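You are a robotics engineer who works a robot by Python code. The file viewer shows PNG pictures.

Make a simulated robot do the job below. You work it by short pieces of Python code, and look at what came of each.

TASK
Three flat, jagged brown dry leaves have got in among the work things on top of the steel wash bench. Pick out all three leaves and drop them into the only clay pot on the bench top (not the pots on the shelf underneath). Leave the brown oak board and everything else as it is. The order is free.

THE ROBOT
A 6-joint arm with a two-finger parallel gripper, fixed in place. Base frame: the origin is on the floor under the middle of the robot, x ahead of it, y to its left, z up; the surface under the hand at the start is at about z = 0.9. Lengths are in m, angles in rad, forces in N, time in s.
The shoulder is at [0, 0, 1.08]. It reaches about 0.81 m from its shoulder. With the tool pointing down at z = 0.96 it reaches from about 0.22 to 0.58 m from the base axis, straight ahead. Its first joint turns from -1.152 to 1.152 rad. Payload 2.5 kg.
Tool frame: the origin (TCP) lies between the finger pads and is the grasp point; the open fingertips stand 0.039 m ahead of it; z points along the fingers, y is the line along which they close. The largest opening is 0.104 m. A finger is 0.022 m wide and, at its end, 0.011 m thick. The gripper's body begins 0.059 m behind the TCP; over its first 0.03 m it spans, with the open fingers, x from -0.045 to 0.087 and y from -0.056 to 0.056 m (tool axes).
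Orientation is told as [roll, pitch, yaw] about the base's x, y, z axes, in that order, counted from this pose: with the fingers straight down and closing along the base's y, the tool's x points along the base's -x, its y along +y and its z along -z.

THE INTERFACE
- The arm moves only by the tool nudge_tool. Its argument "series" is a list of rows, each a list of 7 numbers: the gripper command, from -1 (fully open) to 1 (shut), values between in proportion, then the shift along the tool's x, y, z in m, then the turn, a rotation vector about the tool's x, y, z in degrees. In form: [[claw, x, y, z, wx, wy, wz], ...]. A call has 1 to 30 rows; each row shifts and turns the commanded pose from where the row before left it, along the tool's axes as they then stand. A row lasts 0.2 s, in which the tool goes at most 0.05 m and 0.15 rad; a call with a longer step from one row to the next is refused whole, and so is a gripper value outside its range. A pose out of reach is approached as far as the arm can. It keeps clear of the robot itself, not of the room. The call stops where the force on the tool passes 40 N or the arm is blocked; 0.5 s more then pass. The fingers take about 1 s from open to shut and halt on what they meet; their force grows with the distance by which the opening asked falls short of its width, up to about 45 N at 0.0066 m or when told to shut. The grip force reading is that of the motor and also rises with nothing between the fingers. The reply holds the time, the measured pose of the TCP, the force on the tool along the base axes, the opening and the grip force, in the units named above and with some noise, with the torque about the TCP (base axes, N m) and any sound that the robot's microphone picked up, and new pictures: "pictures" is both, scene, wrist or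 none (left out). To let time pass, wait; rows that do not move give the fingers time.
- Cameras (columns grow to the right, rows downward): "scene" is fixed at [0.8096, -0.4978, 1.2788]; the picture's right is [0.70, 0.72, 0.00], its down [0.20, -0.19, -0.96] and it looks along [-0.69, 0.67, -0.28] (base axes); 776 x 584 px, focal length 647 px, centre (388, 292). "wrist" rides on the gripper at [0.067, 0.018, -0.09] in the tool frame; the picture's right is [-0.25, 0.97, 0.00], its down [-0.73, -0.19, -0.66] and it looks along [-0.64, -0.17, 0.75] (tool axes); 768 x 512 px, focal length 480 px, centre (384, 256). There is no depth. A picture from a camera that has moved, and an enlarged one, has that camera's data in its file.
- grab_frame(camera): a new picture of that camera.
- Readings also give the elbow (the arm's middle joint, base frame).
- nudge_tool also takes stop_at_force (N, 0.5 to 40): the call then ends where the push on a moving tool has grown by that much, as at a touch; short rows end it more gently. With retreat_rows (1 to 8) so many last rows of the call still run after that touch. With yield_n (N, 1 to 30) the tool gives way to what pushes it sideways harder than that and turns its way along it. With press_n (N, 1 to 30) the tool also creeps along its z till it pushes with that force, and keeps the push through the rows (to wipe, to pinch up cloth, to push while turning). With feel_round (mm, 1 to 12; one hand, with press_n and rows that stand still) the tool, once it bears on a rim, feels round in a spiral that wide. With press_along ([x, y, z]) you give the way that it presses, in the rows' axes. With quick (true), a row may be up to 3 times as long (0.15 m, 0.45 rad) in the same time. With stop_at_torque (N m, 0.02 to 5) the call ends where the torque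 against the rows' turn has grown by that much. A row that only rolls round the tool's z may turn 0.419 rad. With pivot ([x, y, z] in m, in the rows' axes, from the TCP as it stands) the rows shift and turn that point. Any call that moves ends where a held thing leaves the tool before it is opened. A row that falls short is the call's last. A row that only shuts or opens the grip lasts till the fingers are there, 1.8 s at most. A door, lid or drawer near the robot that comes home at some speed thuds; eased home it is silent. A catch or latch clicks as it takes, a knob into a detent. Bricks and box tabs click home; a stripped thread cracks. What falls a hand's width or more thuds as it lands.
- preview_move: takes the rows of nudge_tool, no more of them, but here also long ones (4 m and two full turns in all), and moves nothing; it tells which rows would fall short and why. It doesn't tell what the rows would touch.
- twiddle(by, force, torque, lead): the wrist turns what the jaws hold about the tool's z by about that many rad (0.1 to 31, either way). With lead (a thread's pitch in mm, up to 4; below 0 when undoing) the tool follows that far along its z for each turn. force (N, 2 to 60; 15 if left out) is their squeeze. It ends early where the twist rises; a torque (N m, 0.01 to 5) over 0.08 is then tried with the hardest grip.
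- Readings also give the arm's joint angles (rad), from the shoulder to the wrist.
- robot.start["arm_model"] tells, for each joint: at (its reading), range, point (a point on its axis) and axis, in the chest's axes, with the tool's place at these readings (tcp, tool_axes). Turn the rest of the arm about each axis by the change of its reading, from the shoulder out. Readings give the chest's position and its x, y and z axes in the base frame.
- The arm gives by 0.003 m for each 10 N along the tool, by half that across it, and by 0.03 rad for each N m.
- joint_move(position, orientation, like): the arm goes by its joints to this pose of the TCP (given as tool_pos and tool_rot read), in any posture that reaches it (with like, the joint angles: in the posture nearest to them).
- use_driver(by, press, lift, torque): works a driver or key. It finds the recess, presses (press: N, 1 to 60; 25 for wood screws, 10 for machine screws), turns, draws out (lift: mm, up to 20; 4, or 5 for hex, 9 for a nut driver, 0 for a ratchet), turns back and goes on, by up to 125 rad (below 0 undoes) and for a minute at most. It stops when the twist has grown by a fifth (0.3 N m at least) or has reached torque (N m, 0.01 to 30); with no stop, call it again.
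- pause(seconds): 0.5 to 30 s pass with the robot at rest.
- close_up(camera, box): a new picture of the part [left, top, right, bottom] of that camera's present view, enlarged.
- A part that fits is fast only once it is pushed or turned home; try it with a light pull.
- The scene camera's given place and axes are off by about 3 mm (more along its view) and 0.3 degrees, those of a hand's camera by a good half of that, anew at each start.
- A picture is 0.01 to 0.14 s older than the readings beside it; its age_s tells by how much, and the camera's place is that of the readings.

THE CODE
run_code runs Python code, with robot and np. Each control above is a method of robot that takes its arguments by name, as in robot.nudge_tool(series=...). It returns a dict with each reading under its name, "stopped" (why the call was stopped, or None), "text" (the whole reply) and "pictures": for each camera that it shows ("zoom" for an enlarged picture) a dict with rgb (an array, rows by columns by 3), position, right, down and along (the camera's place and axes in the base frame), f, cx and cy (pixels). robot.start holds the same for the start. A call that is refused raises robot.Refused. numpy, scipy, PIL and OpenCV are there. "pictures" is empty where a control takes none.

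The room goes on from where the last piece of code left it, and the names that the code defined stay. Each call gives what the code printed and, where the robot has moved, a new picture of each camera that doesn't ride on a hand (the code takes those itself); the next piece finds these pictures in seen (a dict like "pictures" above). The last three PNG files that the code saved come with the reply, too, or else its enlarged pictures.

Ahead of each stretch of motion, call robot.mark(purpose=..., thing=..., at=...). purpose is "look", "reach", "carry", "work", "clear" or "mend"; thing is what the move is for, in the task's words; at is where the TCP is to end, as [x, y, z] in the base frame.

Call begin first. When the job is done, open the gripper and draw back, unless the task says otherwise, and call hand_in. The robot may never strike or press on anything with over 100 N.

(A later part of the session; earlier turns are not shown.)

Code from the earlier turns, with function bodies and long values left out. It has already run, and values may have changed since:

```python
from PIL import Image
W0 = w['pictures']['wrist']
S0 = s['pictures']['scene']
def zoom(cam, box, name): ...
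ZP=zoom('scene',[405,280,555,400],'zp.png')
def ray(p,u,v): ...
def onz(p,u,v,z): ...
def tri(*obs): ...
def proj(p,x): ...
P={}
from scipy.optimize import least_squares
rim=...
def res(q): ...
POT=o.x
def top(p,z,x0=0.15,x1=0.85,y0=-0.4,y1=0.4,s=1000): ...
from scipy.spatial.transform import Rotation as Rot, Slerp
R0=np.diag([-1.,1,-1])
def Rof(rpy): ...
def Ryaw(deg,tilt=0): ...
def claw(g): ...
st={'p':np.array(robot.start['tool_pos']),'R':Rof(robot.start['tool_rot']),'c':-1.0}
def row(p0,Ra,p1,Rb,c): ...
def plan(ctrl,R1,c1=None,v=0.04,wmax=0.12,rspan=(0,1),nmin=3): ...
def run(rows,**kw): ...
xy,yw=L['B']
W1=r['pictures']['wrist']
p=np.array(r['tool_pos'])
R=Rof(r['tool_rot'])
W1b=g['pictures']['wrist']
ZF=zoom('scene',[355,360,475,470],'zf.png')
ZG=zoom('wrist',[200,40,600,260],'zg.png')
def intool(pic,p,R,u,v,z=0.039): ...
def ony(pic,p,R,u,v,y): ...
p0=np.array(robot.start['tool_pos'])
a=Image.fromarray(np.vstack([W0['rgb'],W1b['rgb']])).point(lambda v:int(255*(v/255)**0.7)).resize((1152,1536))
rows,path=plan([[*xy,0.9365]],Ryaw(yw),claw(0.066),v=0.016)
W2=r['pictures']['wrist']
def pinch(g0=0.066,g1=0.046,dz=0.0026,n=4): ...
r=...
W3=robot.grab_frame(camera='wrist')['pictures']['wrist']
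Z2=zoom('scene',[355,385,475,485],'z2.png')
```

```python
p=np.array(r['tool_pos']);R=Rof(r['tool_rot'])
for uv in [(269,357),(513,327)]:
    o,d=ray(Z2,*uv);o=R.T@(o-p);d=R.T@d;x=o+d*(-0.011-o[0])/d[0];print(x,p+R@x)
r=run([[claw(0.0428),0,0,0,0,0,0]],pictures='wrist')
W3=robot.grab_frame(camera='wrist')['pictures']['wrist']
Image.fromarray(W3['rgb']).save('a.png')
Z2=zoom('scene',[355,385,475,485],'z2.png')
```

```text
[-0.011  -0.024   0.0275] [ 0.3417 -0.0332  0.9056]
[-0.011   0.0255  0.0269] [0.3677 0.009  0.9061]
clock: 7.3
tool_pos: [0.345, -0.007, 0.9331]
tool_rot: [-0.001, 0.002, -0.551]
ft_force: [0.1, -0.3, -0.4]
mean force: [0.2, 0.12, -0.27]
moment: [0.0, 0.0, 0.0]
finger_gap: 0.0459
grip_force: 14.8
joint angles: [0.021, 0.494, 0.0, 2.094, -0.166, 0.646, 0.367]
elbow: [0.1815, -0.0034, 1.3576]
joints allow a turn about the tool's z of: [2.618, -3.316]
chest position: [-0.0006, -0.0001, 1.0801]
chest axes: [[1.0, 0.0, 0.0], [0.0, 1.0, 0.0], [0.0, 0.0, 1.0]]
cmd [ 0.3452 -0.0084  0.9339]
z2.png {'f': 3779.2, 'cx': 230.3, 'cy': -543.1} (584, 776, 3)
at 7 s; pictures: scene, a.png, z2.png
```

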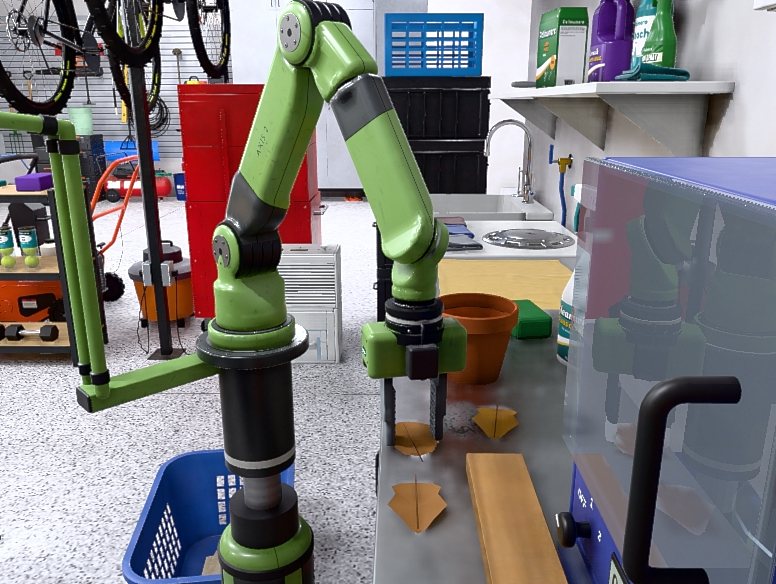

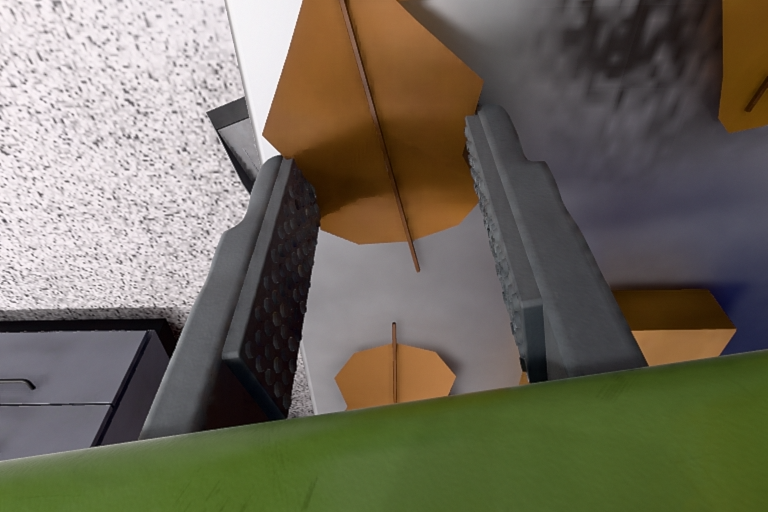

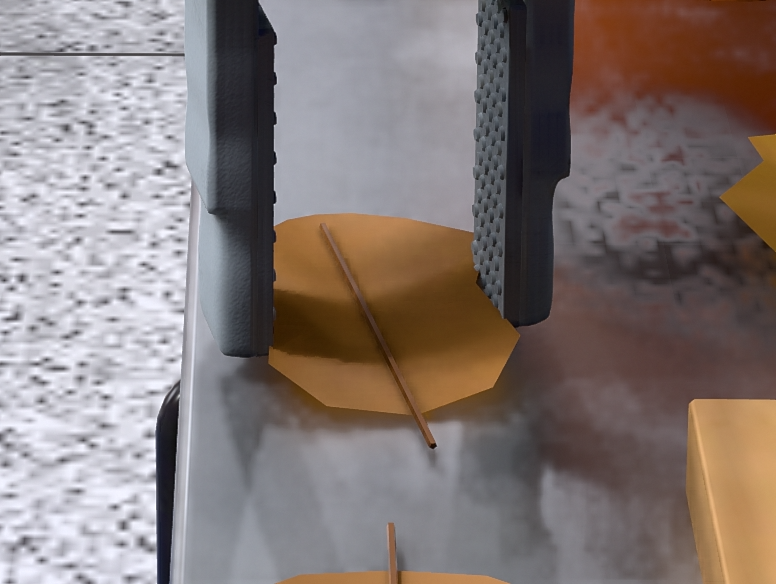

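```python
Rd=Ryaw(-35)
drop=np.array([POT[0],POT[1],0])-Rd@[0.004,0,0]
robot.mark(purpose='carry',thing='first dry leaf to the clay pot',at=[float(drop[0]),float(drop[1]),1.022])
rows,path=plan([[*xy,1.08],[*drop[:2],1.10],[*drop[:2],1.055]],Rd,v=0.035,rspan=(0.2,0.9))
print(path,robot.preview_move(series=rows)['text'])
r=run(rows,pictures='wrist');W4=r['pictures']['wrist']
Image.fromarray(W4['rgb']).save('a.png')
Z3=zoom('scene',[400,230,560,390],'z3.png')
```

```text
[[ 0.3452 -0.0084  0.9375]
 [ 0.3451 -0.0081  0.9484]
 [ 0.3447 -0.007   0.9664]
 [ 0.3433 -0.0034  0.9914]
 [ 0.34    0.0055  1.0225]
 [ 0.3343  0.0208  1.0506]
 [ 0.3258  0.0433  1.0723]
 [ 0.3154  0.0711  1.0854]
 [ 0.3041  0.1012  1.0905]
 [ 0.2927  0.1316  1.0918]
 [ 0.2814  0.162   1.0892]
 [ 0.273   0.1844  1.0813]
 [ 0.2685  0.1964  1.0689]
 [ 0.2674  0.1994  1.0586]
 [ 0.2673  0.1995  1.055 ]] every row is in reach
clock: 10.7
tool_pos: [0.2669, 0.1993, 1.0535]
tool_rot: [0.0, 0.002, -0.612]
ft_force: [-0.4, -0.5, 0.2]
moment: [0.02, -0.01, -0.02]
finger_gap: 0.0459
grip_force: 14.5
joint angles: [-0.642, 0.216, 0.0, 1.97, -0.302, 1.119, 0.948]
elbow: [0.0793, 0.0558, 1.3956]
joints allow a turn about the tool's z of: [1.92, -3.84]
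chest position: [-0.0006, -0.0001, 1.0801]
chest axes: [[1.0, 0.0, 0.0], [0.0, 1.0, 0.0], [0.0, 0.0, 1.0]]
cmd [0.2673 0.1995 1.055 ]
z3.png {'f': 2362.0, 'cx': 52.2, 'cy': 226.3} (584, 776, 3)
at 11 s; pictures: scene, a.png, z3.png
```

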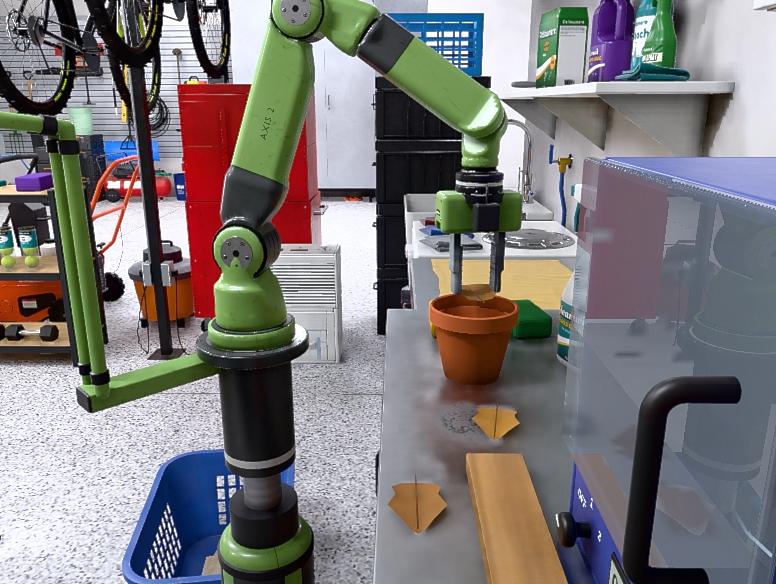

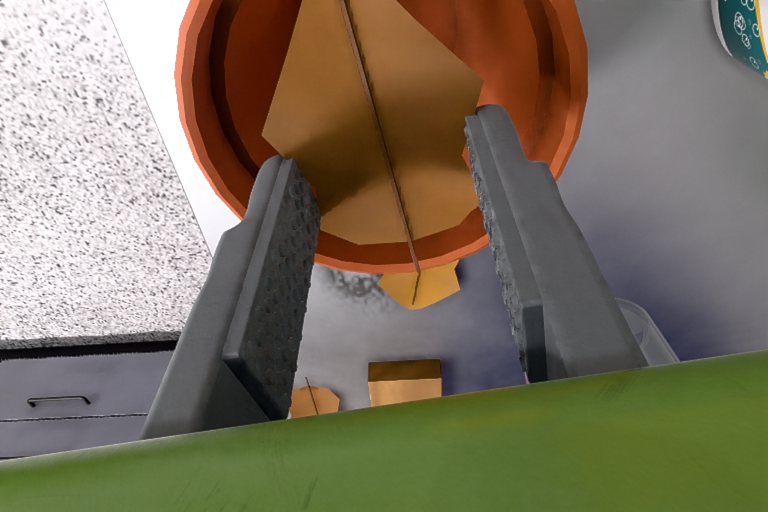

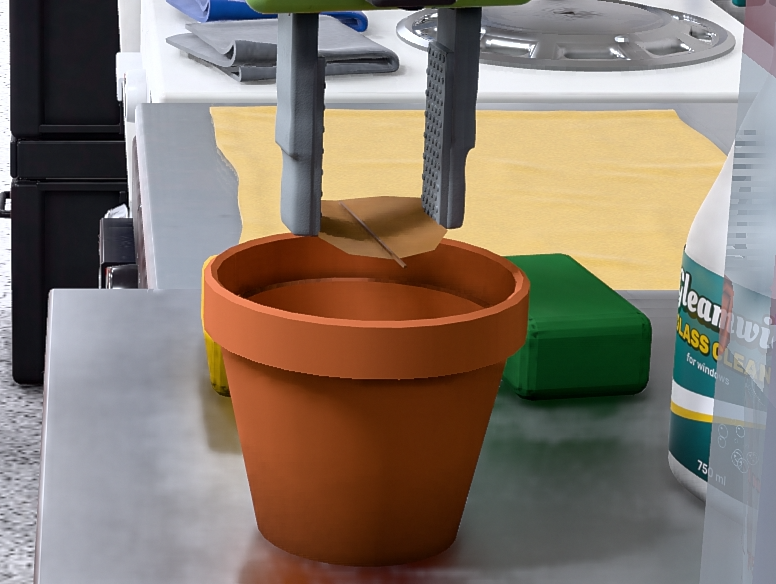

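```python
rw=[(189,0),(176,60),(177,100),(192,155),(215,192),(340,270),(390,273),(450,263),(485,246),(560,172),(581,130),(588,70),(577,8)]
def res(q):
    cx,cy,zt,Rr=q
    return [np.hypot(*(onz(ZP,u,v,zt)[:2]-[cx,cy]))-Rr for u,v in rim]+[np.hypot(*(onz(W4,u,v,zt)[:2]-[cx,cy]))-Rr for u,v in rw]
o=least_squares(res,POT[:4]);print(o.x,np.round(o.fun,4));POT2=o.x
for uv in [(192,80),(571,70),(380,265)]: print('inner',np.hypot(*(onz(W4,*uv,POT2[2])[:2]-POT2[:2])))
for uv in [(224,80),(538,70)]: print('step',np.hypot(*(onz(W4,*uv,POT2[2]-0.02)[:2]-POT2[:2])))
x,e=tri((Z3,404,266),(W4,418,271));print('stem',x,e,np.hypot(*(x[:2]-POT2[:2])))
for uv in [(262,134),(483,80)]: print(onz(W4,*uv,1.0308))
```

```text
[0.2642 0.2026 1.0049 0.0629] [ 0.0005  0.0003  0.0011  0.0018  0.0009  0.0005 -0.001  -0.0003 -0.0002
  0.0007  0.0017  0.0015  0.0007 -0.0014 -0.0016 -0.0014 -0.0009 -0.0009
 -0.     -0.0004  0.0002 -0.0004 -0.0007  0.0001 -0.0003 -0.0003]
inner 0.05672294448938144
inner 0.05790770442109084
inner 0.05815248102278516
step 0.05263649266768607
step 0.05302373966817371
stem [0.3025 0.1766 1.0228] [0.0009, 0.0009] 0.046310537791587496
[0.2345 0.1912 1.0308]
[0.2672 0.2375 1.0308]
at 11 s; pictures: none, as the robot has not moved
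```

```python
rows,path=plan([[0.267,0.1998,1.02]],Rd,v=0.016)
r=run(rows)
if not r['stopped'] and np.linalg.norm(r['ft_force'])<3:
    robot.mark(purpose='clear',thing='first dry leaf',at=[0.267,0.1998,1.02])
    r=run([[claw(0.066),0,0,0,0,0,0]])
W5=robot.grab_frame(camera='wrist')['pictures']['wrist']
Image.fromarray(W5['rgb']).save('a.png')
Z3=zoom('scene',[400,230,560,390],'z3.png')
```

```text
clock: 11.9
tool_pos: [0.2672, 0.1983, 1.0201]
tool_rot: [0.001, 0.001, -0.61]
ft_force: [0.5, -0.4, -0.2]
moment: [0.0, 0.0, -0.03]
finger_gap: 0.0459
grip_force: 14.4
joint angles: [-0.639, 0.274, 0.0, 2.035, -0.257, 0.972, 0.99]
elbow: [0.0929, 0.0681, 1.3913]
joints allow a turn about the tool's z of: [1.92, -4.014]
chest position: [-0.0006, -0.0001, 1.0801]
chest axes: [[1.0, 0.0, 0.0], [0.0, 1.0, 0.0], [0.0, 0.0, 1.0]]
cmd [0.267  0.1998 1.02  ]
clock: 12.7
tool_pos: [0.2673, 0.1983, 1.02]
tool_rot: [0.002, 0.001, -0.61]
ft_force: [-0.7, 0.4, -1.0]
mean force: [-0.05, 0.1, -0.19]
moment: [0.02, 0.01, -0.01]
finger_gap: 0.0661
grip_force: 0.1
joint angles: [-0.639, 0.274, 0.0, 2.035, -0.257, 0.97, 0.99]
elbow: [0.0929, 0.0681, 1.3913]
joints allow a turn about the tool's z of: [1.92, -4.014]
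chest position: [-0.0006, -0.0001, 1.0801]
chest axes: [[1.0, 0.0, 0.0], [0.0, 1.0, 0.0], [0.0, 0.0, 1.0]]
cmd [0.267  0.1998 1.02  ]
z3.png {'f': 2362.0, 'cx': 52.2, 'cy': 226.3} (584, 776, 3)
at 13 s; pictures: scene, a.png, z3.png
```

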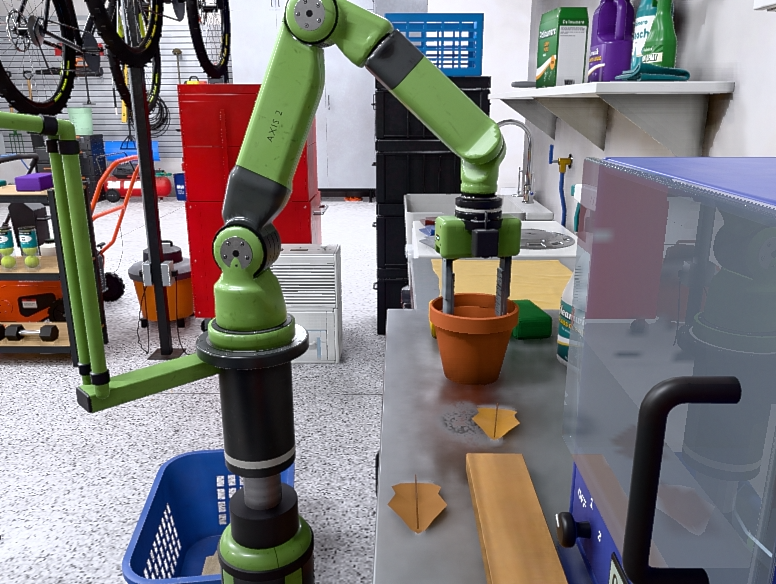

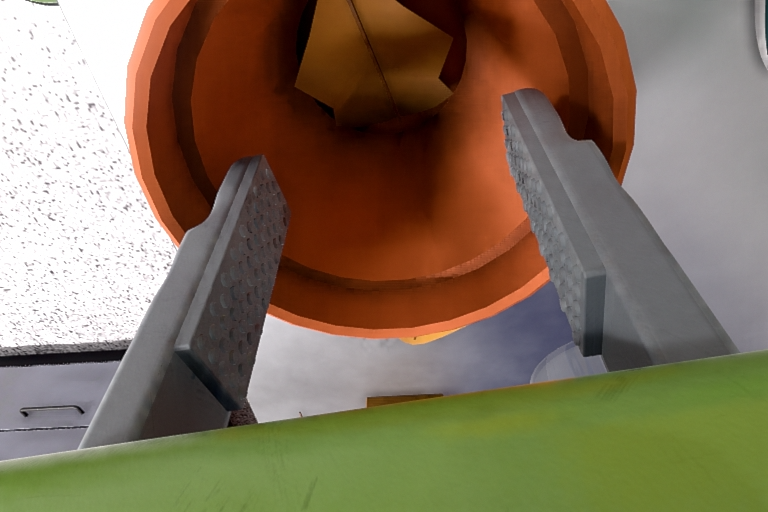

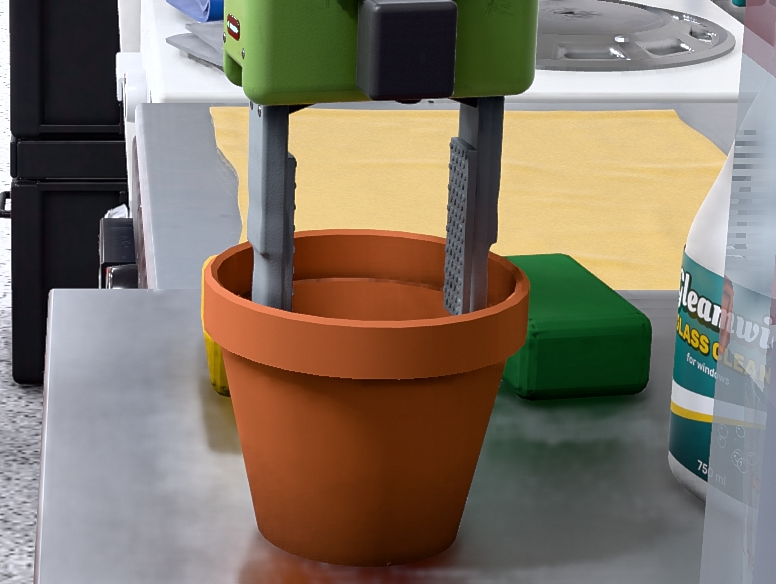

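```python
xy,yw=np.array([0.4277,-0.0868]),-44.7
robot.mark(purpose='reach',thing='second dry leaf',at=[*map(float,xy),0.936])
rows,path=plan([[0.267,0.1998,1.085],[0.31,0.125,1.095],[*xy,1.05],[*xy,0.975],[*xy,0.936]],Ryaw(yw),v=0.034,rspan=(0.15,0.75))
print(path,robot.preview_move(series=rows)['text'])
r=run(rows,pictures='wrist');W6=r['pictures']['wrist']
Image.fromarray(W6['rgb']).save('a.png')
Z4=zoom('scene',[355,445,495,555],'z4.png')
```

```text
[[ 0.267   0.1998  1.0228]
 [ 0.2672  0.1995  1.0313]
 [ 0.268   0.198   1.0454]
 [ 0.2709  0.1931  1.0643]
 [ 0.2789  0.179   1.0835]
 [ 0.2938  0.1531  1.0908]
 [ 0.3105  0.1235  1.0898]
 [ 0.3271  0.094   1.0863]
 [ 0.3435  0.0647  1.0815]
 [ 0.3598  0.0354  1.0759]
 [ 0.376   0.0062  1.0696]
 [ 0.3921 -0.0227  1.0618]
 [ 0.4078 -0.0509  1.0511]
 [ 0.4221 -0.0766  1.0343]
 [ 0.4277 -0.0868  1.0068]
 [ 0.4277 -0.0868  0.9813]
 [ 0.4277 -0.0868  0.9615]
 [ 0.4277 -0.0868  0.9473]
 [ 0.4277 -0.0868  0.9388]
 [ 0.4277 -0.0868  0.936 ]] every row is in reach
clock: 17.2
tool_pos: [0.4282, -0.0872, 0.9356]
tool_rot: [0.003, 0.003, -0.774]
ft_force: [-0.1, 0.7, -0.2]
moment: [0.04, 0.0, 0.01]
finger_gap: 0.0661
grip_force: 0.1
joint angles: [0.202, 0.682, 0.0, 1.689, -0.23, 0.895, 0.333]
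elbow: [0.2264, -0.0474, 1.3191]
joints allow a turn about the tool's z of: [2.618, -3.316]
chest position: [-0.0006, -0.0001, 1.0801]
chest axes: [[1.0, 0.0, 0.0], [0.0, 1.0, 0.0], [0.0, 0.0, 1.0]]
cmd [ 0.4277 -0.0868  0.936 ]
z4.png {'f': 3435.7, 'cx': 191.6, 'cy': -812.3} (584, 776, 3)
at 17 s; pictures: scene, a.png, z4.png
```

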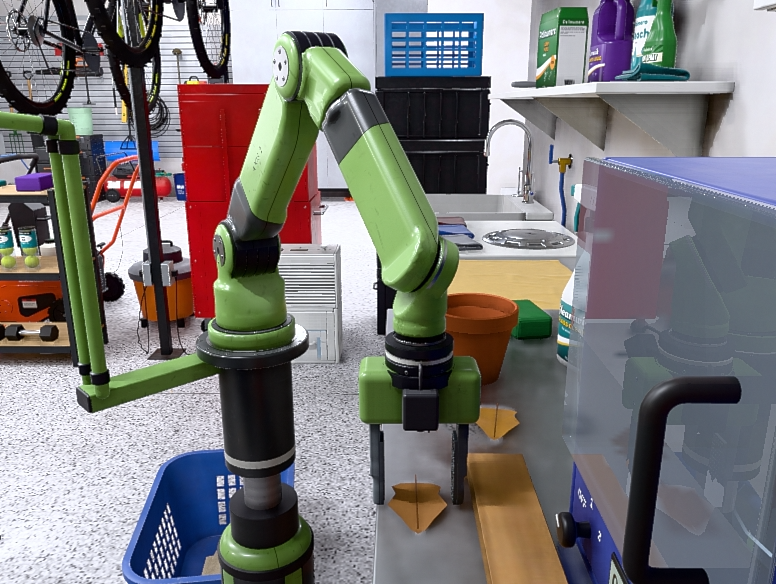

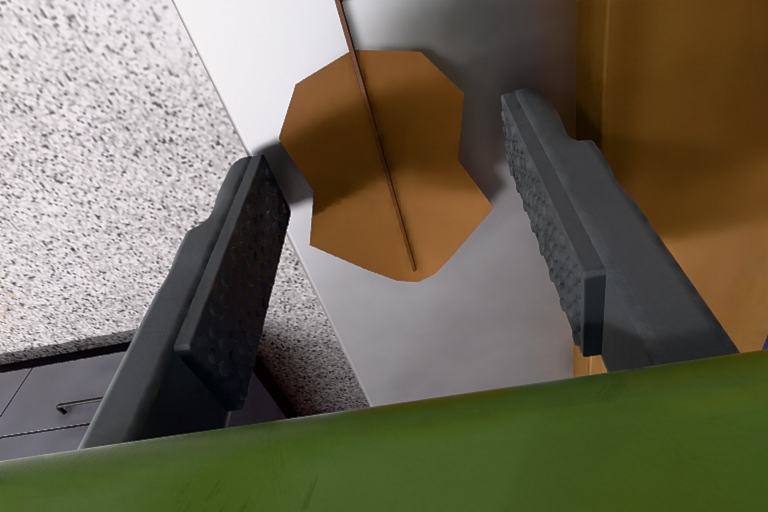

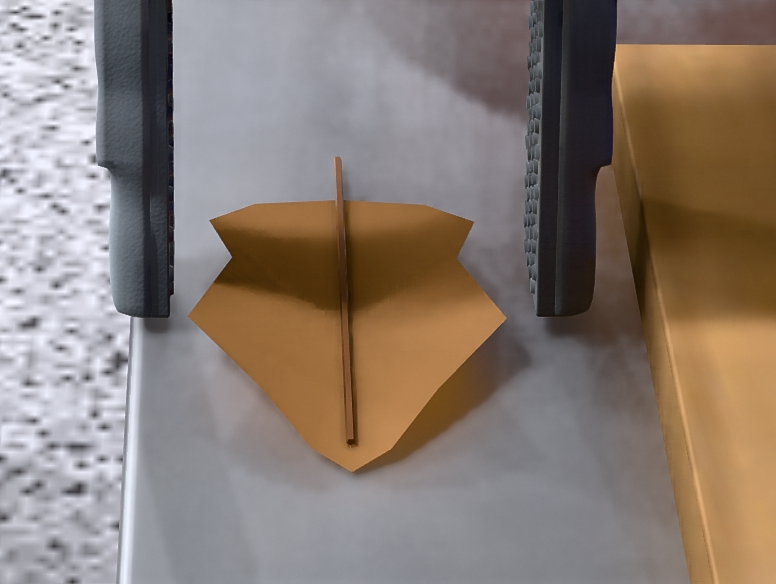

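```python
r=run(pinch(0.066,0.043,0.0042),pictures='wrist')
W7=robot.grab_frame(camera='wrist')['pictures']['wrist']
Image.fromarray(W7['rgb']).save('a.png')
Z4=zoom('scene',[355,445,495,555],'z4.png')
```

```text
clock: 18.4
tool_pos: [0.4269, -0.0876, 0.9316]
tool_rot: [0.004, 0.001, -0.783]
ft_force: [0.3, -1.5, 3.2]
moment: [0.0, 0.03, 0.04]
finger_gap: 0.0459
grip_force: 12.5
joint angles: [0.201, 0.688, 0.0, 1.696, -0.225, 0.881, 0.346]
elbow: [0.2226, -0.0471, 1.3179]
joints allow a turn about the tool's z of: [2.618, -3.316]
chest position: [-0.0006, -0.0001, 1.0801]
chest axes: [[1.0, 0.0, 0.0], [0.0, 1.0, 0.0], [0.0, 0.0, 1.0]]
cmd [ 0.4277 -0.0868  0.9318]
z4.png {'f': 3435.7, 'cx': 191.6, 'cy': -812.3} (584, 776, 3)
at 18 s; pictures: scene, a.png, z4.png
```

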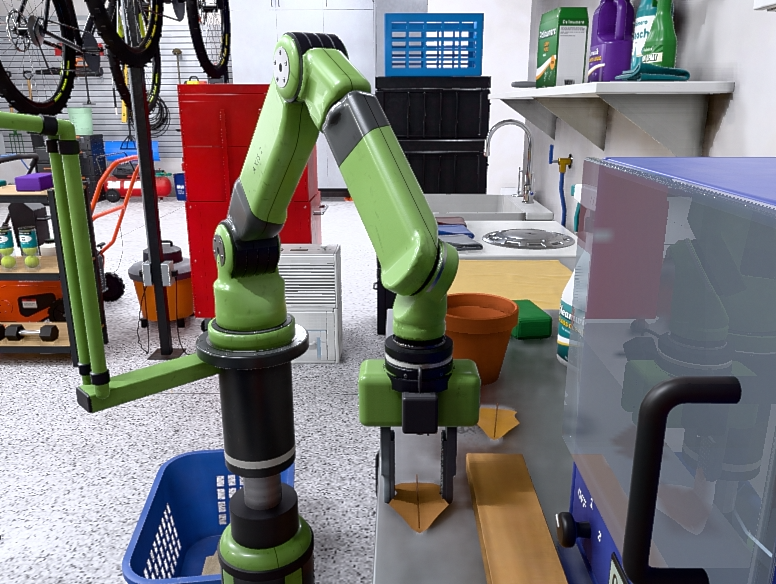

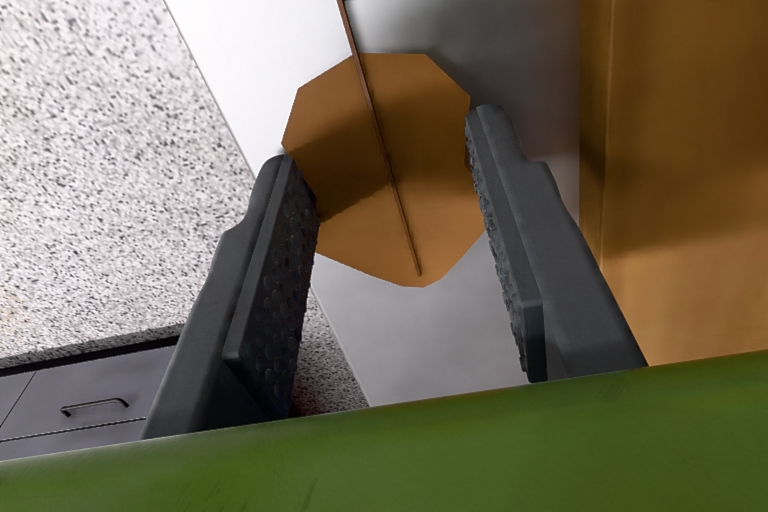

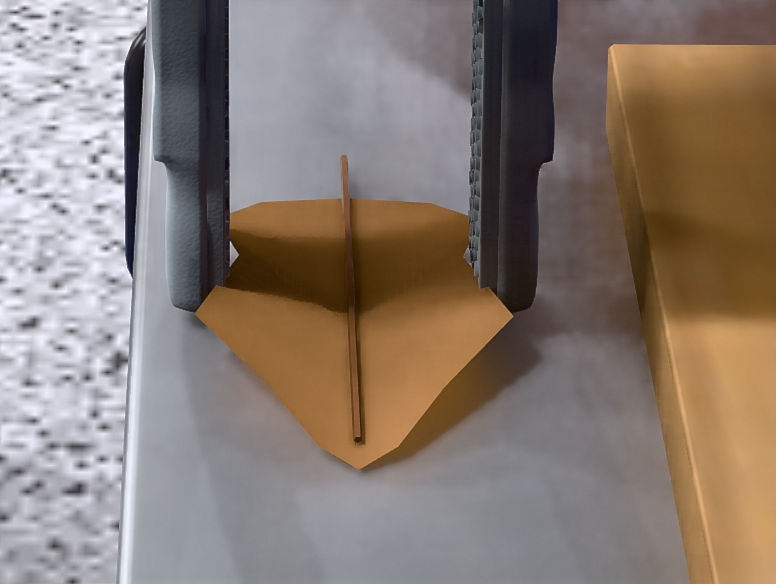

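```python
Rd=Ryaw(-48)
drop=np.array([0.2641,0.2024,0])+Rd@[0.005,0,0]
robot.mark(purpose='carry',thing='second dry leaf to the clay pot',at=[float(drop[0]),float(drop[1]),1.02])
rows,path=plan([[*xy,1.05],[0.32,0.11,1.10],[*drop[:2],1.095],[*drop[:2],1.04],[*drop[:2],1.02]],Rd,v=0.032,rspan=(0.2,0.8))
print(path,robot.preview_move(series=rows)['text'])
r=run(rows,pictures='wrist');W8=r['pictures']['wrist']
Image.fromarray(W8['rgb']).save('a.png')
Z3=zoom('scene',[400,170,560,390],'z3.png')
```

```text
[[ 0.4277 -0.0868  0.9342]
 [ 0.4276 -0.0866  0.9414]
 [ 0.4272 -0.0859  0.9534]
 [ 0.4261 -0.0838  0.97  ]
 [ 0.4235 -0.079   0.9908]
 [ 0.4182 -0.0694  1.0148]
 [ 0.4088 -0.0524  1.039 ]
 [ 0.3966 -0.03    1.0576]
 [ 0.3826 -0.0045  1.0701]
 [ 0.3679  0.0225  1.0777]
 [ 0.3529  0.0496  1.084 ]
 [ 0.3377  0.0768  1.0896]
 [ 0.3222  0.1041  1.0941]
 [ 0.3064  0.1314  1.0971]
 [ 0.2901  0.1585  1.0975]
 [ 0.274   0.1847  1.0931]
 [ 0.2625  0.2033  1.0793]
 [ 0.2608  0.2061  1.0584]
 [ 0.2608  0.2061  1.0416]
 [ 0.2608  0.2061  1.0296]
 [ 0.2608  0.2061  1.0224]
 [ 0.2608  0.2061  1.02  ]] every row is in reach
clock: 23.2
tool_pos: [0.2614, 0.2065, 1.0201]
tool_rot: [-0.002, 0.001, -0.834]
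ft_force: [0.5, 0.3, -0.5]
moment: [-0.01, 0.0, -0.06]
finger_gap: 0.0459
grip_force: 15.6
joint angles: [-0.668, 0.278, 0.0, 2.039, -0.257, 0.967, 1.25]
elbow: [0.0938, 0.0713, 1.3907]
joints allow a turn about the tool's z of: [1.745, -4.189]
chest position: [-0.0006, -0.0001, 1.0801]
chest axes: [[1.0, 0.0, 0.0], [0.0, 1.0, 0.0], [0.0, 0.0, 1.0]]
cmd [0.2608 0.2061 1.02  ]
z3.png {'f': 1717.8, 'cx': 143.8, 'cy': 323.9} (584, 776, 3)
at 23 s; pictures: scene, a.png, z3.png
```

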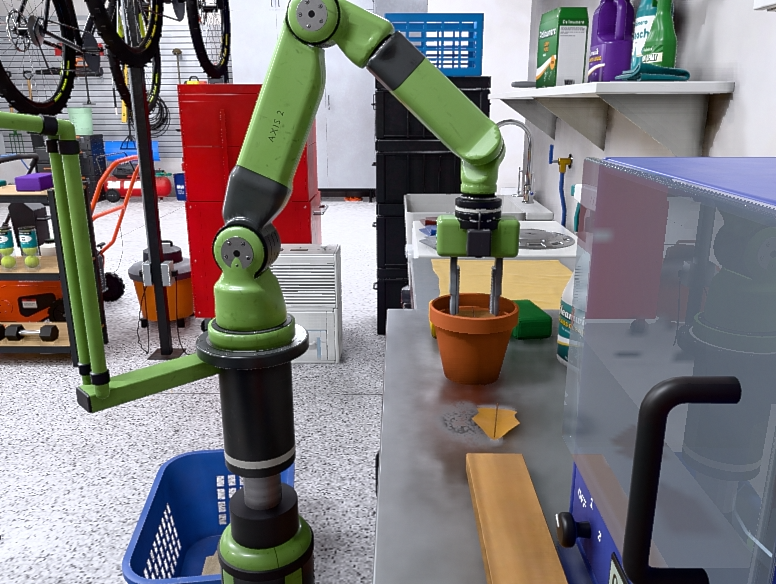

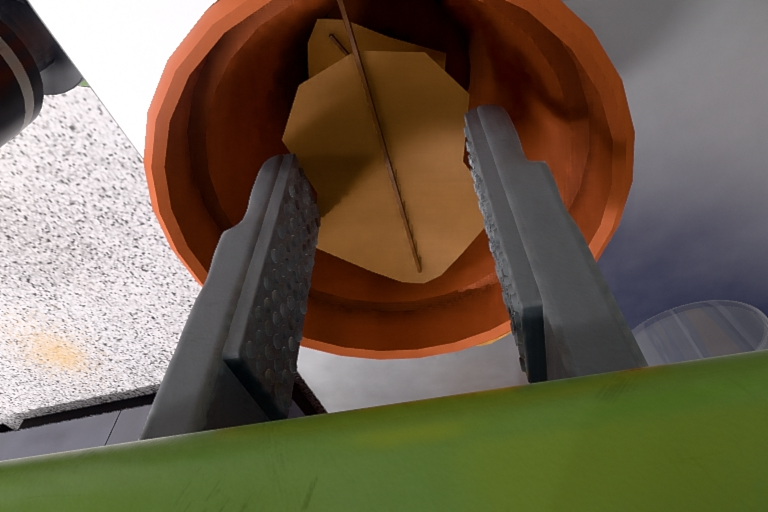

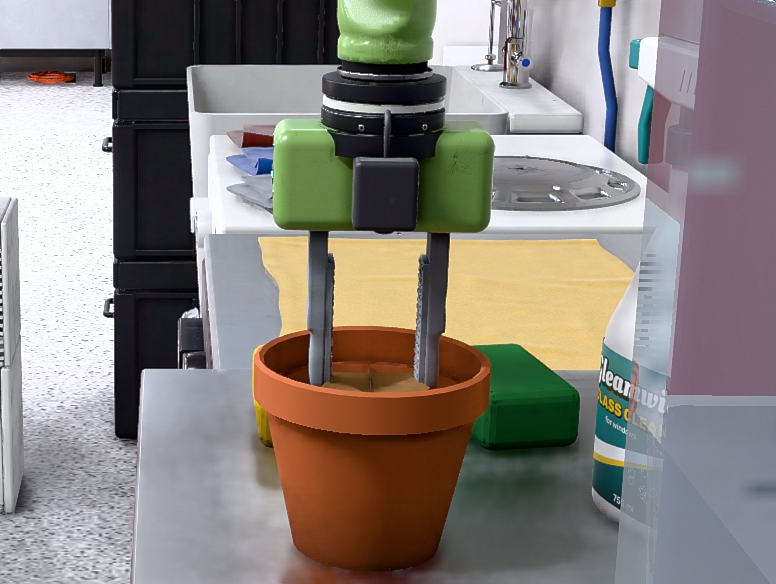

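```python
robot.mark(purpose='clear',thing='second dry leaf',at=[float(drop[0]),float(drop[1]),1.02])
r=run([[claw(0.066),0,0,0,0,0,0]])
W9=robot.grab_frame(camera='wrist')['pictures']['wrist']
Image.fromarray(W9['rgb']).save('a.png')
Image.fromarray(W0['rgb'][90:300,460:660]).resize((1000,1050),Image.BICUBIC).save('b.png')
ZJ=zoom('wrist',[600,270,768,390],'zj.png')
```

```text
clock: 23.9
tool_pos: [0.2614, 0.2066, 1.02]
tool_rot: [-0.002, 0.001, -0.834]
ft_force: [0.6, 0.7, 0.3]
mean force: [0.16, 0.05, 0.3]
moment: [0.02, -0.02, -0.02]
finger_gap: 0.0657
grip_force: 0.1
joint angles: [-0.668, 0.278, 0.0, 2.039, -0.257, 0.965, 1.25]
elbow: [0.0938, 0.0713, 1.3907]
joints allow a turn about the tool's z of: [1.745, -4.189]
chest position: [-0.0006, -0.0001, 1.0801]
chest axes: [[1.0, 0.0, 0.0], [0.0, 1.0, 0.0], [0.0, 0.0, 1.0]]
cmd [0.2608 0.2061 1.02  ]
zj.png {'f': 2049.7, 'cx': -870.4, 'cy': -59.7} (512, 768, 3)
at 24 s; pictures: scene, a.png, b.png, zj.png
```

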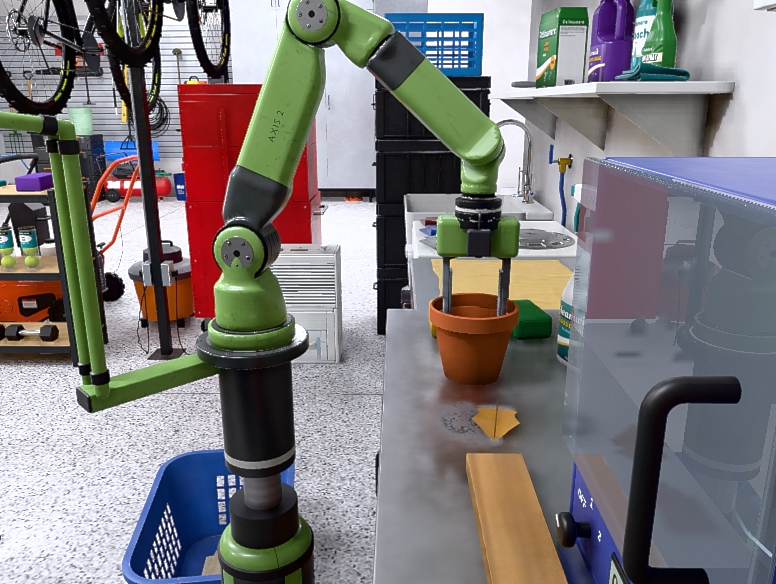

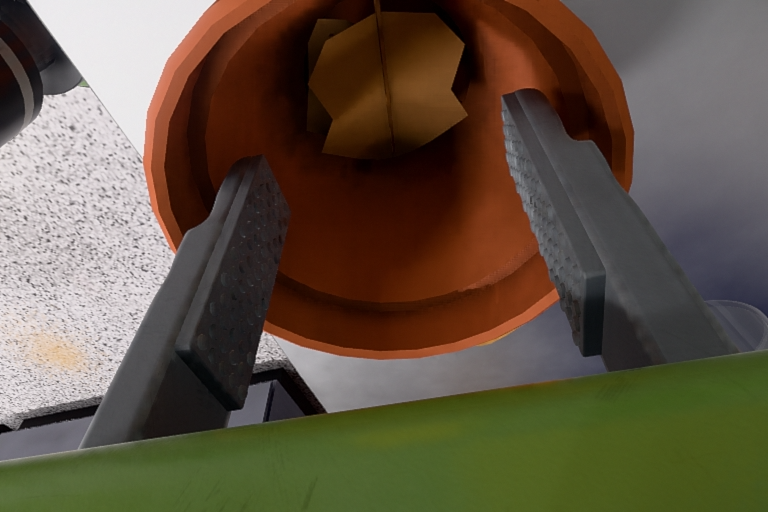

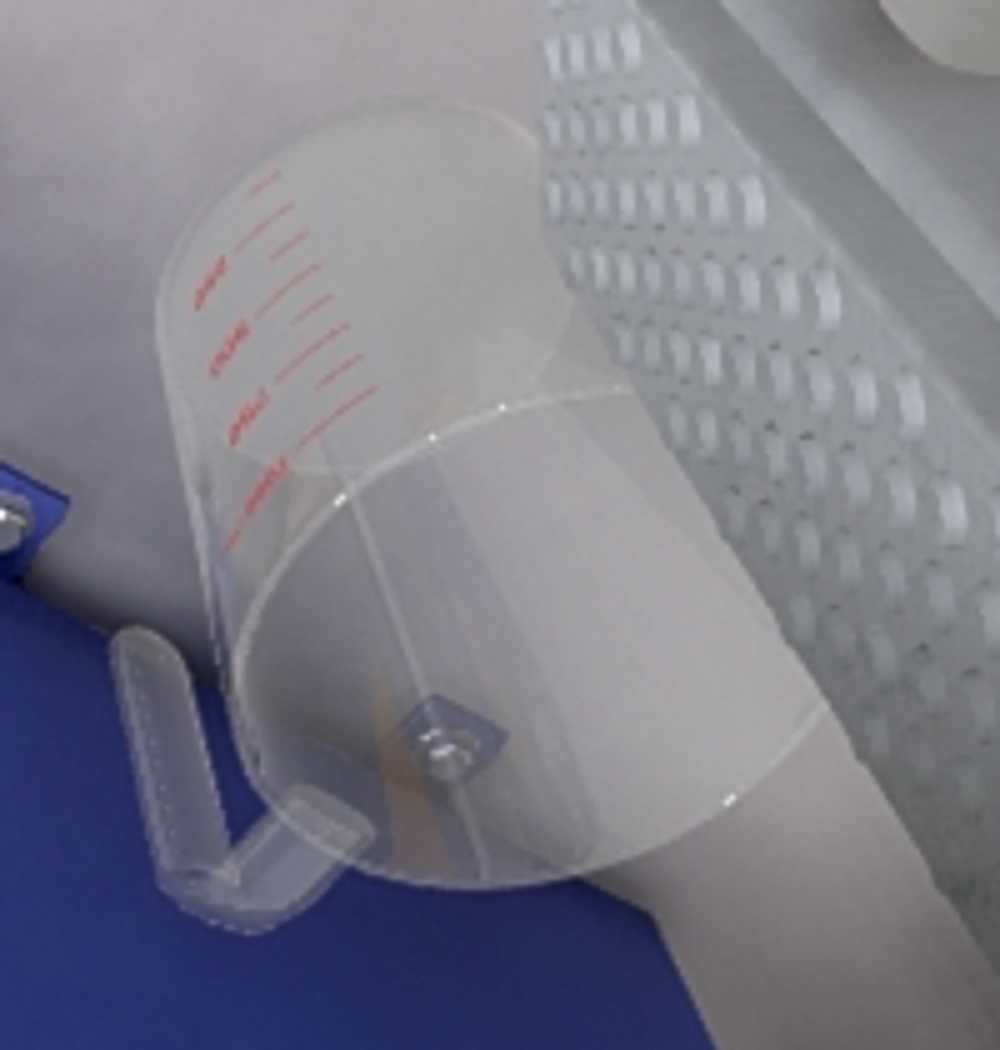

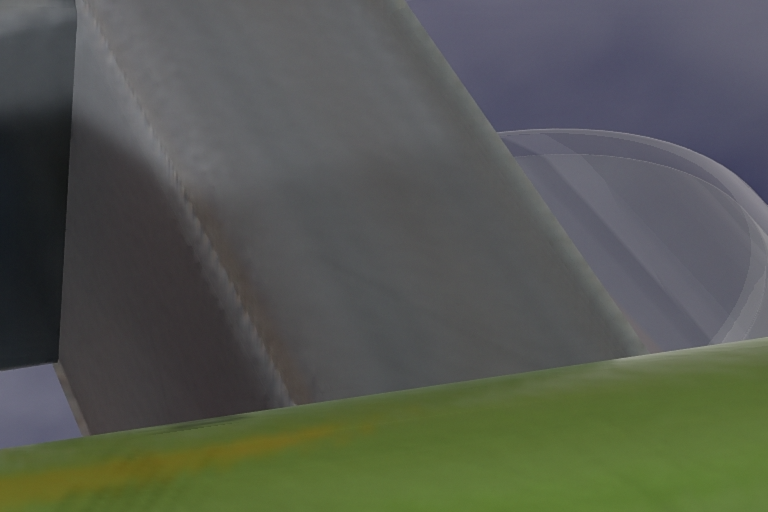

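```python
f=lambda l:[(460+u/5,90+v/5) for u,v in l]
jb=f([(158,320),(190,225),(290,135),(420,100),(520,125)]);jr=f([(630,388),(502,405),(340,497),(235,660),(270,810),(480,888),(730,802),(825,708)])
def res(q):
    cx,cy,zt,Rr,rb=q
    return [np.hypot(*(onz(W0,u,v,zt)[:2]-[cx,cy]))-Rr for u,v in jr]+[np.hypot(*(onz(W0,u,v,.901)[:2]-[cx,cy]))-rb for u,v in jb]+[np.hypot(*(onz(W8,u,v,.901)[:2]-[cx,cy]))-rb for u,v in [(635,327),(680,304),(720,299),(752,306)]]
o=least_squares(res,[0.53,0.13,1.04,0.055,0.05]);J=o.x;print(J,np.round(o.fun,4))
g=lambda a,b,n=12:np.linspace(a,b,n)
box=np.array(np.meshgrid(g(-.045,.087),g(-.06,.06),g(-.13,-.059))).reshape(3,-1).T
fing=np.array(np.meshgrid([-.011,.011],[-.047,-.033,.033,.047],g(-.059,.033))).reshape(3,-1).T
def clear(p,R,c,rad,zt,pts):
    X=p+pts@R.T;dr=np.hypot(*(X[:,:2]-c).T)-rad;dz=X[:,2]-zt
    return np.where((dr<0)&(dz<0),np.maximum(dr,dz),np.hypot(np.maximum(dr,0),np.maximum(dz,0))).min()
cC=np.array([0.3789,0.1080])
for tilt in (0,6,8,10):
    R=Ryaw(-55,tilt);p=np.array([*cC,0.9088])-R@[0,0,0.023]
    print(tilt,p,R[:,2],clear(p,R,POT2[:2],0.0635,1.005,box),clear(p,R,J[:2],J[3],J[2],box))
ZC=zoom('scene',[455,390,545,450],'zc.png')
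for k in ['C L wide','C R wide','C L notch','C R notch','C tip','C stem']: print(k,proj(ZC,P[k]))
```

```text
[0.5408 0.1293 1.0412 0.0602 0.0517] [-0.0005  0.0003 -0.0002  0.0002  0.0008  0.0007 -0.0005 -0.0007 -0.0005
 -0.0005 -0.0012 -0.0014 -0.0015  0.0015  0.0031  0.0013 -0.0008]
0 [0.3789 0.108  0.9318] [ 0.  0. -1.] -0.007180675564740863 0.02998779004955459
6 [0.3803 0.106  0.9317] [-0.06    0.0856 -0.9945] 0.0018644674402001765 0.02629546805018877
8 [0.3807 0.1054 0.9316] [-0.0798  0.114  -0.9903] 0.005074598642325651 0.0254574388158524
10 [0.3812 0.1047 0.9315] [-0.0996  0.1422 -0.9848] 0.008375843023601212 0.0249703947981015
zc.png {'f': 5579.7, 'cx': -577.7, 'cy': -811.6} (584, 776, 3)
C L wide [148.0397 282.0708]
C R wide [561.5688 316.8922]
C L notch [209.1924 229.0299]
C R notch [508.4481 255.3707]
C tip [341.8999 468.1218]
C stem [361.94   150.5623]
at 24 s; pictures: zc.png
```

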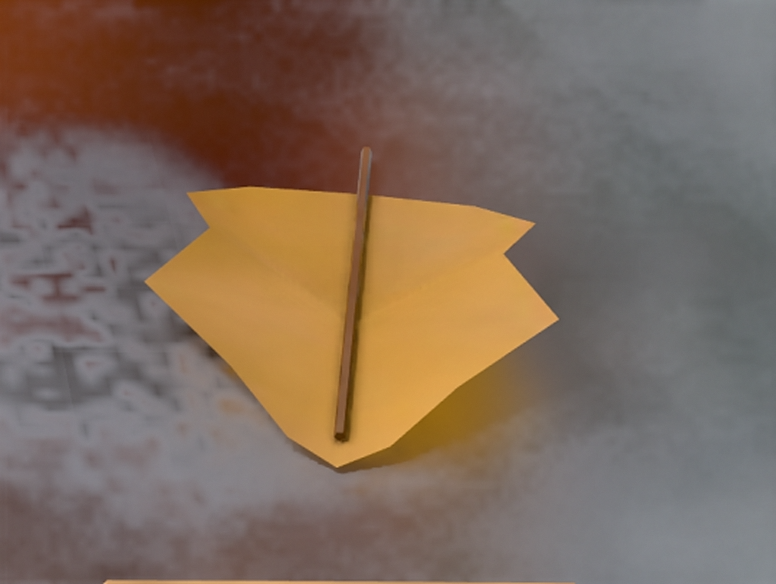

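```python
Rc=Ryaw(-55,9);pc=np.array([0.3787,0.1078,0.9083])-Rc@[0,0,0.023]-Rc@[0,0,0.004]
ax=-Rc[:,2]
rows,path=plan([[*drop[:2],1.075],[0.33,0.16,1.085],pc+ax*0.13,pc+ax*0.04,pc],Rc,v=0.026,rspan=(0.12,0.6))
def check(rows,extra=None):
    p,R=st['p'].copy(),st['R'].copy();out=[]
    for x in rows:
        p=p+R@x[1:4];R=R@Rot.from_rotvec(x[4:],degrees=True).as_matrix()
        X=p+(fing if extra is None else np.vstack([fing,extra]))@R.T;rr=np.hypot(*(X[:,:2]-POT2[:2]).T)
        dw=np.hypot(np.maximum(np.abs(rr-0.0605)-0.003,0),np.maximum(X[:,2]-1.005,0)).min()
        out.append([*p,clear(p,R,POT2[:2],0.0635,1.005,box),clear(p,R,J[:2],J[3],J[2],box),dw])
    return np.array(out)
ck=check(rows);print(pc);print(ck);pv=robot.preview_move(series=rows)['text'];print(pv)
if ck[:,3:].min()>0.004 and 'every row' in pv:
    robot.mark(purpose='reach',thing='third dry leaf',at=list(map(float,pc)))
    r=run(rows,pictures='wrist');W10=r['pictures']['wrist']
    Image.fromarray(W10['rgb']).save('a.png')
    Z5=zoom('scene',[435,360,565,460],'z5.png')
```

```text
[0.3811 0.1043 0.935 ]
[[0.2608 0.2061 1.0222 0.0762 0.1664 0.0077]
 [0.261  0.206  1.0288 0.0828 0.1679 0.0078]
 [0.2621 0.2052 1.0397 0.0937 0.17   0.0084]
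 [0.2657 0.2028 1.0544 0.1084 0.1717 0.0182]
 [0.2753 0.1964 1.0703 0.1236 0.1679 0.0322]
 [0.2935 0.1843 1.0797 0.1325 0.1539 0.0412]
 [0.3138 0.1697 1.0815 0.135  0.1355 0.043 ]
 [0.3328 0.1534 1.0807 0.1359 0.1186 0.0439]
 [0.3505 0.1359 1.0774 0.1357 0.1037 0.049 ]
 [0.3667 0.1177 1.072  0.1343 0.0908 0.0615]
 [0.381  0.1014 1.0599 0.1267 0.0753 0.0745]
 [0.3887 0.0931 1.038  0.107  0.0543 0.0818]
 [0.3882 0.0942 1.0131 0.0824 0.0342 0.0806]
 [0.3861 0.0973 0.9892 0.0584 0.0254 0.0768]
 [0.3843 0.0998 0.9697 0.0388 0.0254 0.0737]
 [0.3829 0.1018 0.9545 0.0238 0.0255 0.0713]
 [0.3819 0.1032 0.9437 0.0137 0.0255 0.0696]
 [0.3813 0.1041 0.9371 0.0087 0.0255 0.0685]
 [0.3811 0.1043 0.935  0.0076 0.0255 0.0682]]
every row is in reach
clock: 28.0
tool_pos: [0.3804, 0.1057, 0.9338]
tool_rot: [0.004, 0.159, -0.955]
ft_force: [0.3, -0.1, 0.8]
moment: [-0.01, -0.01, 0.05]
finger_gap: 0.0657
grip_force: 0.0
joint angles: [-0.194, 0.623, 0.0, 1.836, -0.019, 0.881, 0.757]
elbow: [0.2091, 0.0397, 1.3297]
joints allow a turn about the tool's z of: [2.269, -3.665]
chest position: [-0.0006, -0.0001, 1.0801]
chest axes: [[1.0, 0.0, 0.0], [0.0, 1.0, 0.0], [0.0, 0.0, 1.0]]
cmd [0.3811 0.1043 0.935 ]
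z5.png {'f': 3779.2, 'cx': -266.1, 'cy': -397.1} (584, 776, 3)
at 28 s; pictures: scene, a.png, z5.png
```

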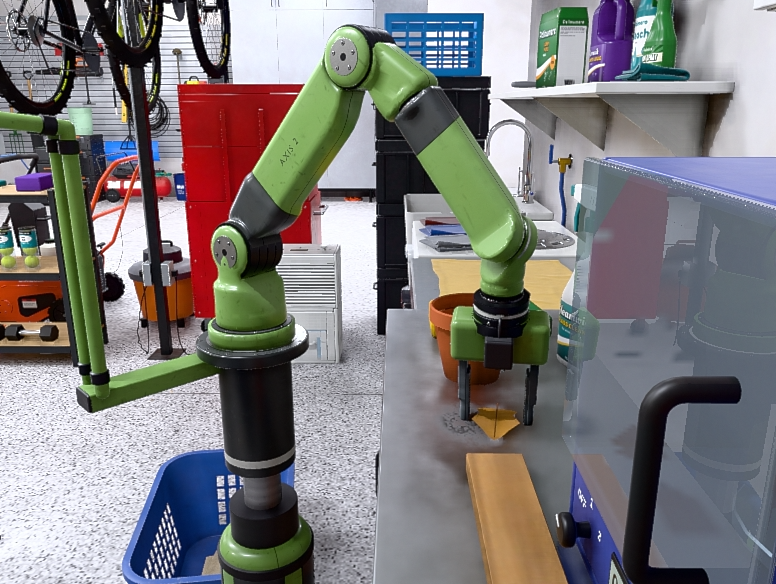

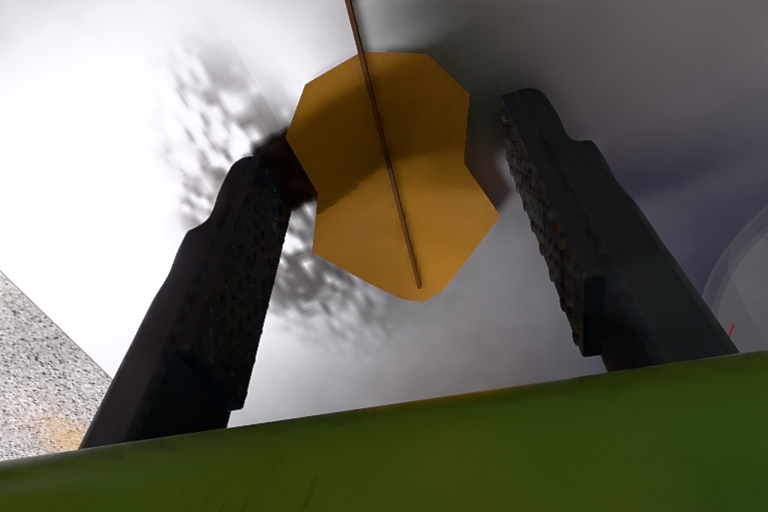

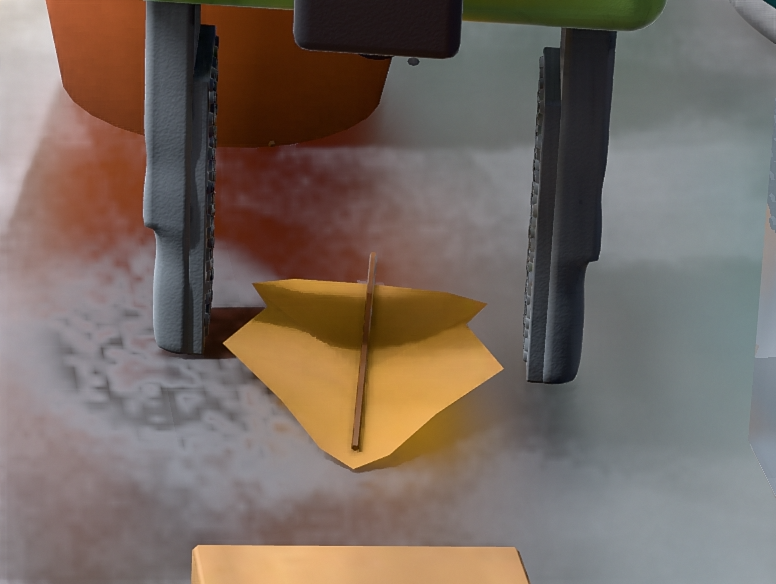

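```python
r=run(pinch(0.066,0.043,0.003),pictures='wrist')
W11=robot.grab_frame(camera='wrist')['pictures']['wrist']
Image.fromarray(W11['rgb']).save('a.png')
Z5=zoom('scene',[435,360,565,460],'z5.png')
```

```text
clock: 30.1
tool_pos: [0.3805, 0.1064, 0.9321]
tool_rot: [0.003, 0.159, -0.955]
ft_force: [-0.1, -0.9, 3.0]
moment: [-0.06, 0.03, 0.0]
finger_gap: 0.0467
grip_force: 16.6
joint angles: [-0.192, 0.628, 0.0, 1.836, -0.017, 0.876, 0.757]
elbow: [0.212, 0.0421, 1.3308]
joints allow a turn about the tool's z of: [2.269, -3.665]
chest position: [-0.0006, -0.0001, 1.0801]
chest axes: [[1.0, 0.0, 0.0], [0.0, 1.0, 0.0], [0.0, 0.0, 1.0]]
cmd [0.3809 0.1047 0.932 ]
z5.png {'f': 3779.2, 'cx': -266.1, 'cy': -397.1} (584, 776, 3)
at 30 s; pictures: scene, a.png, z5.png
```

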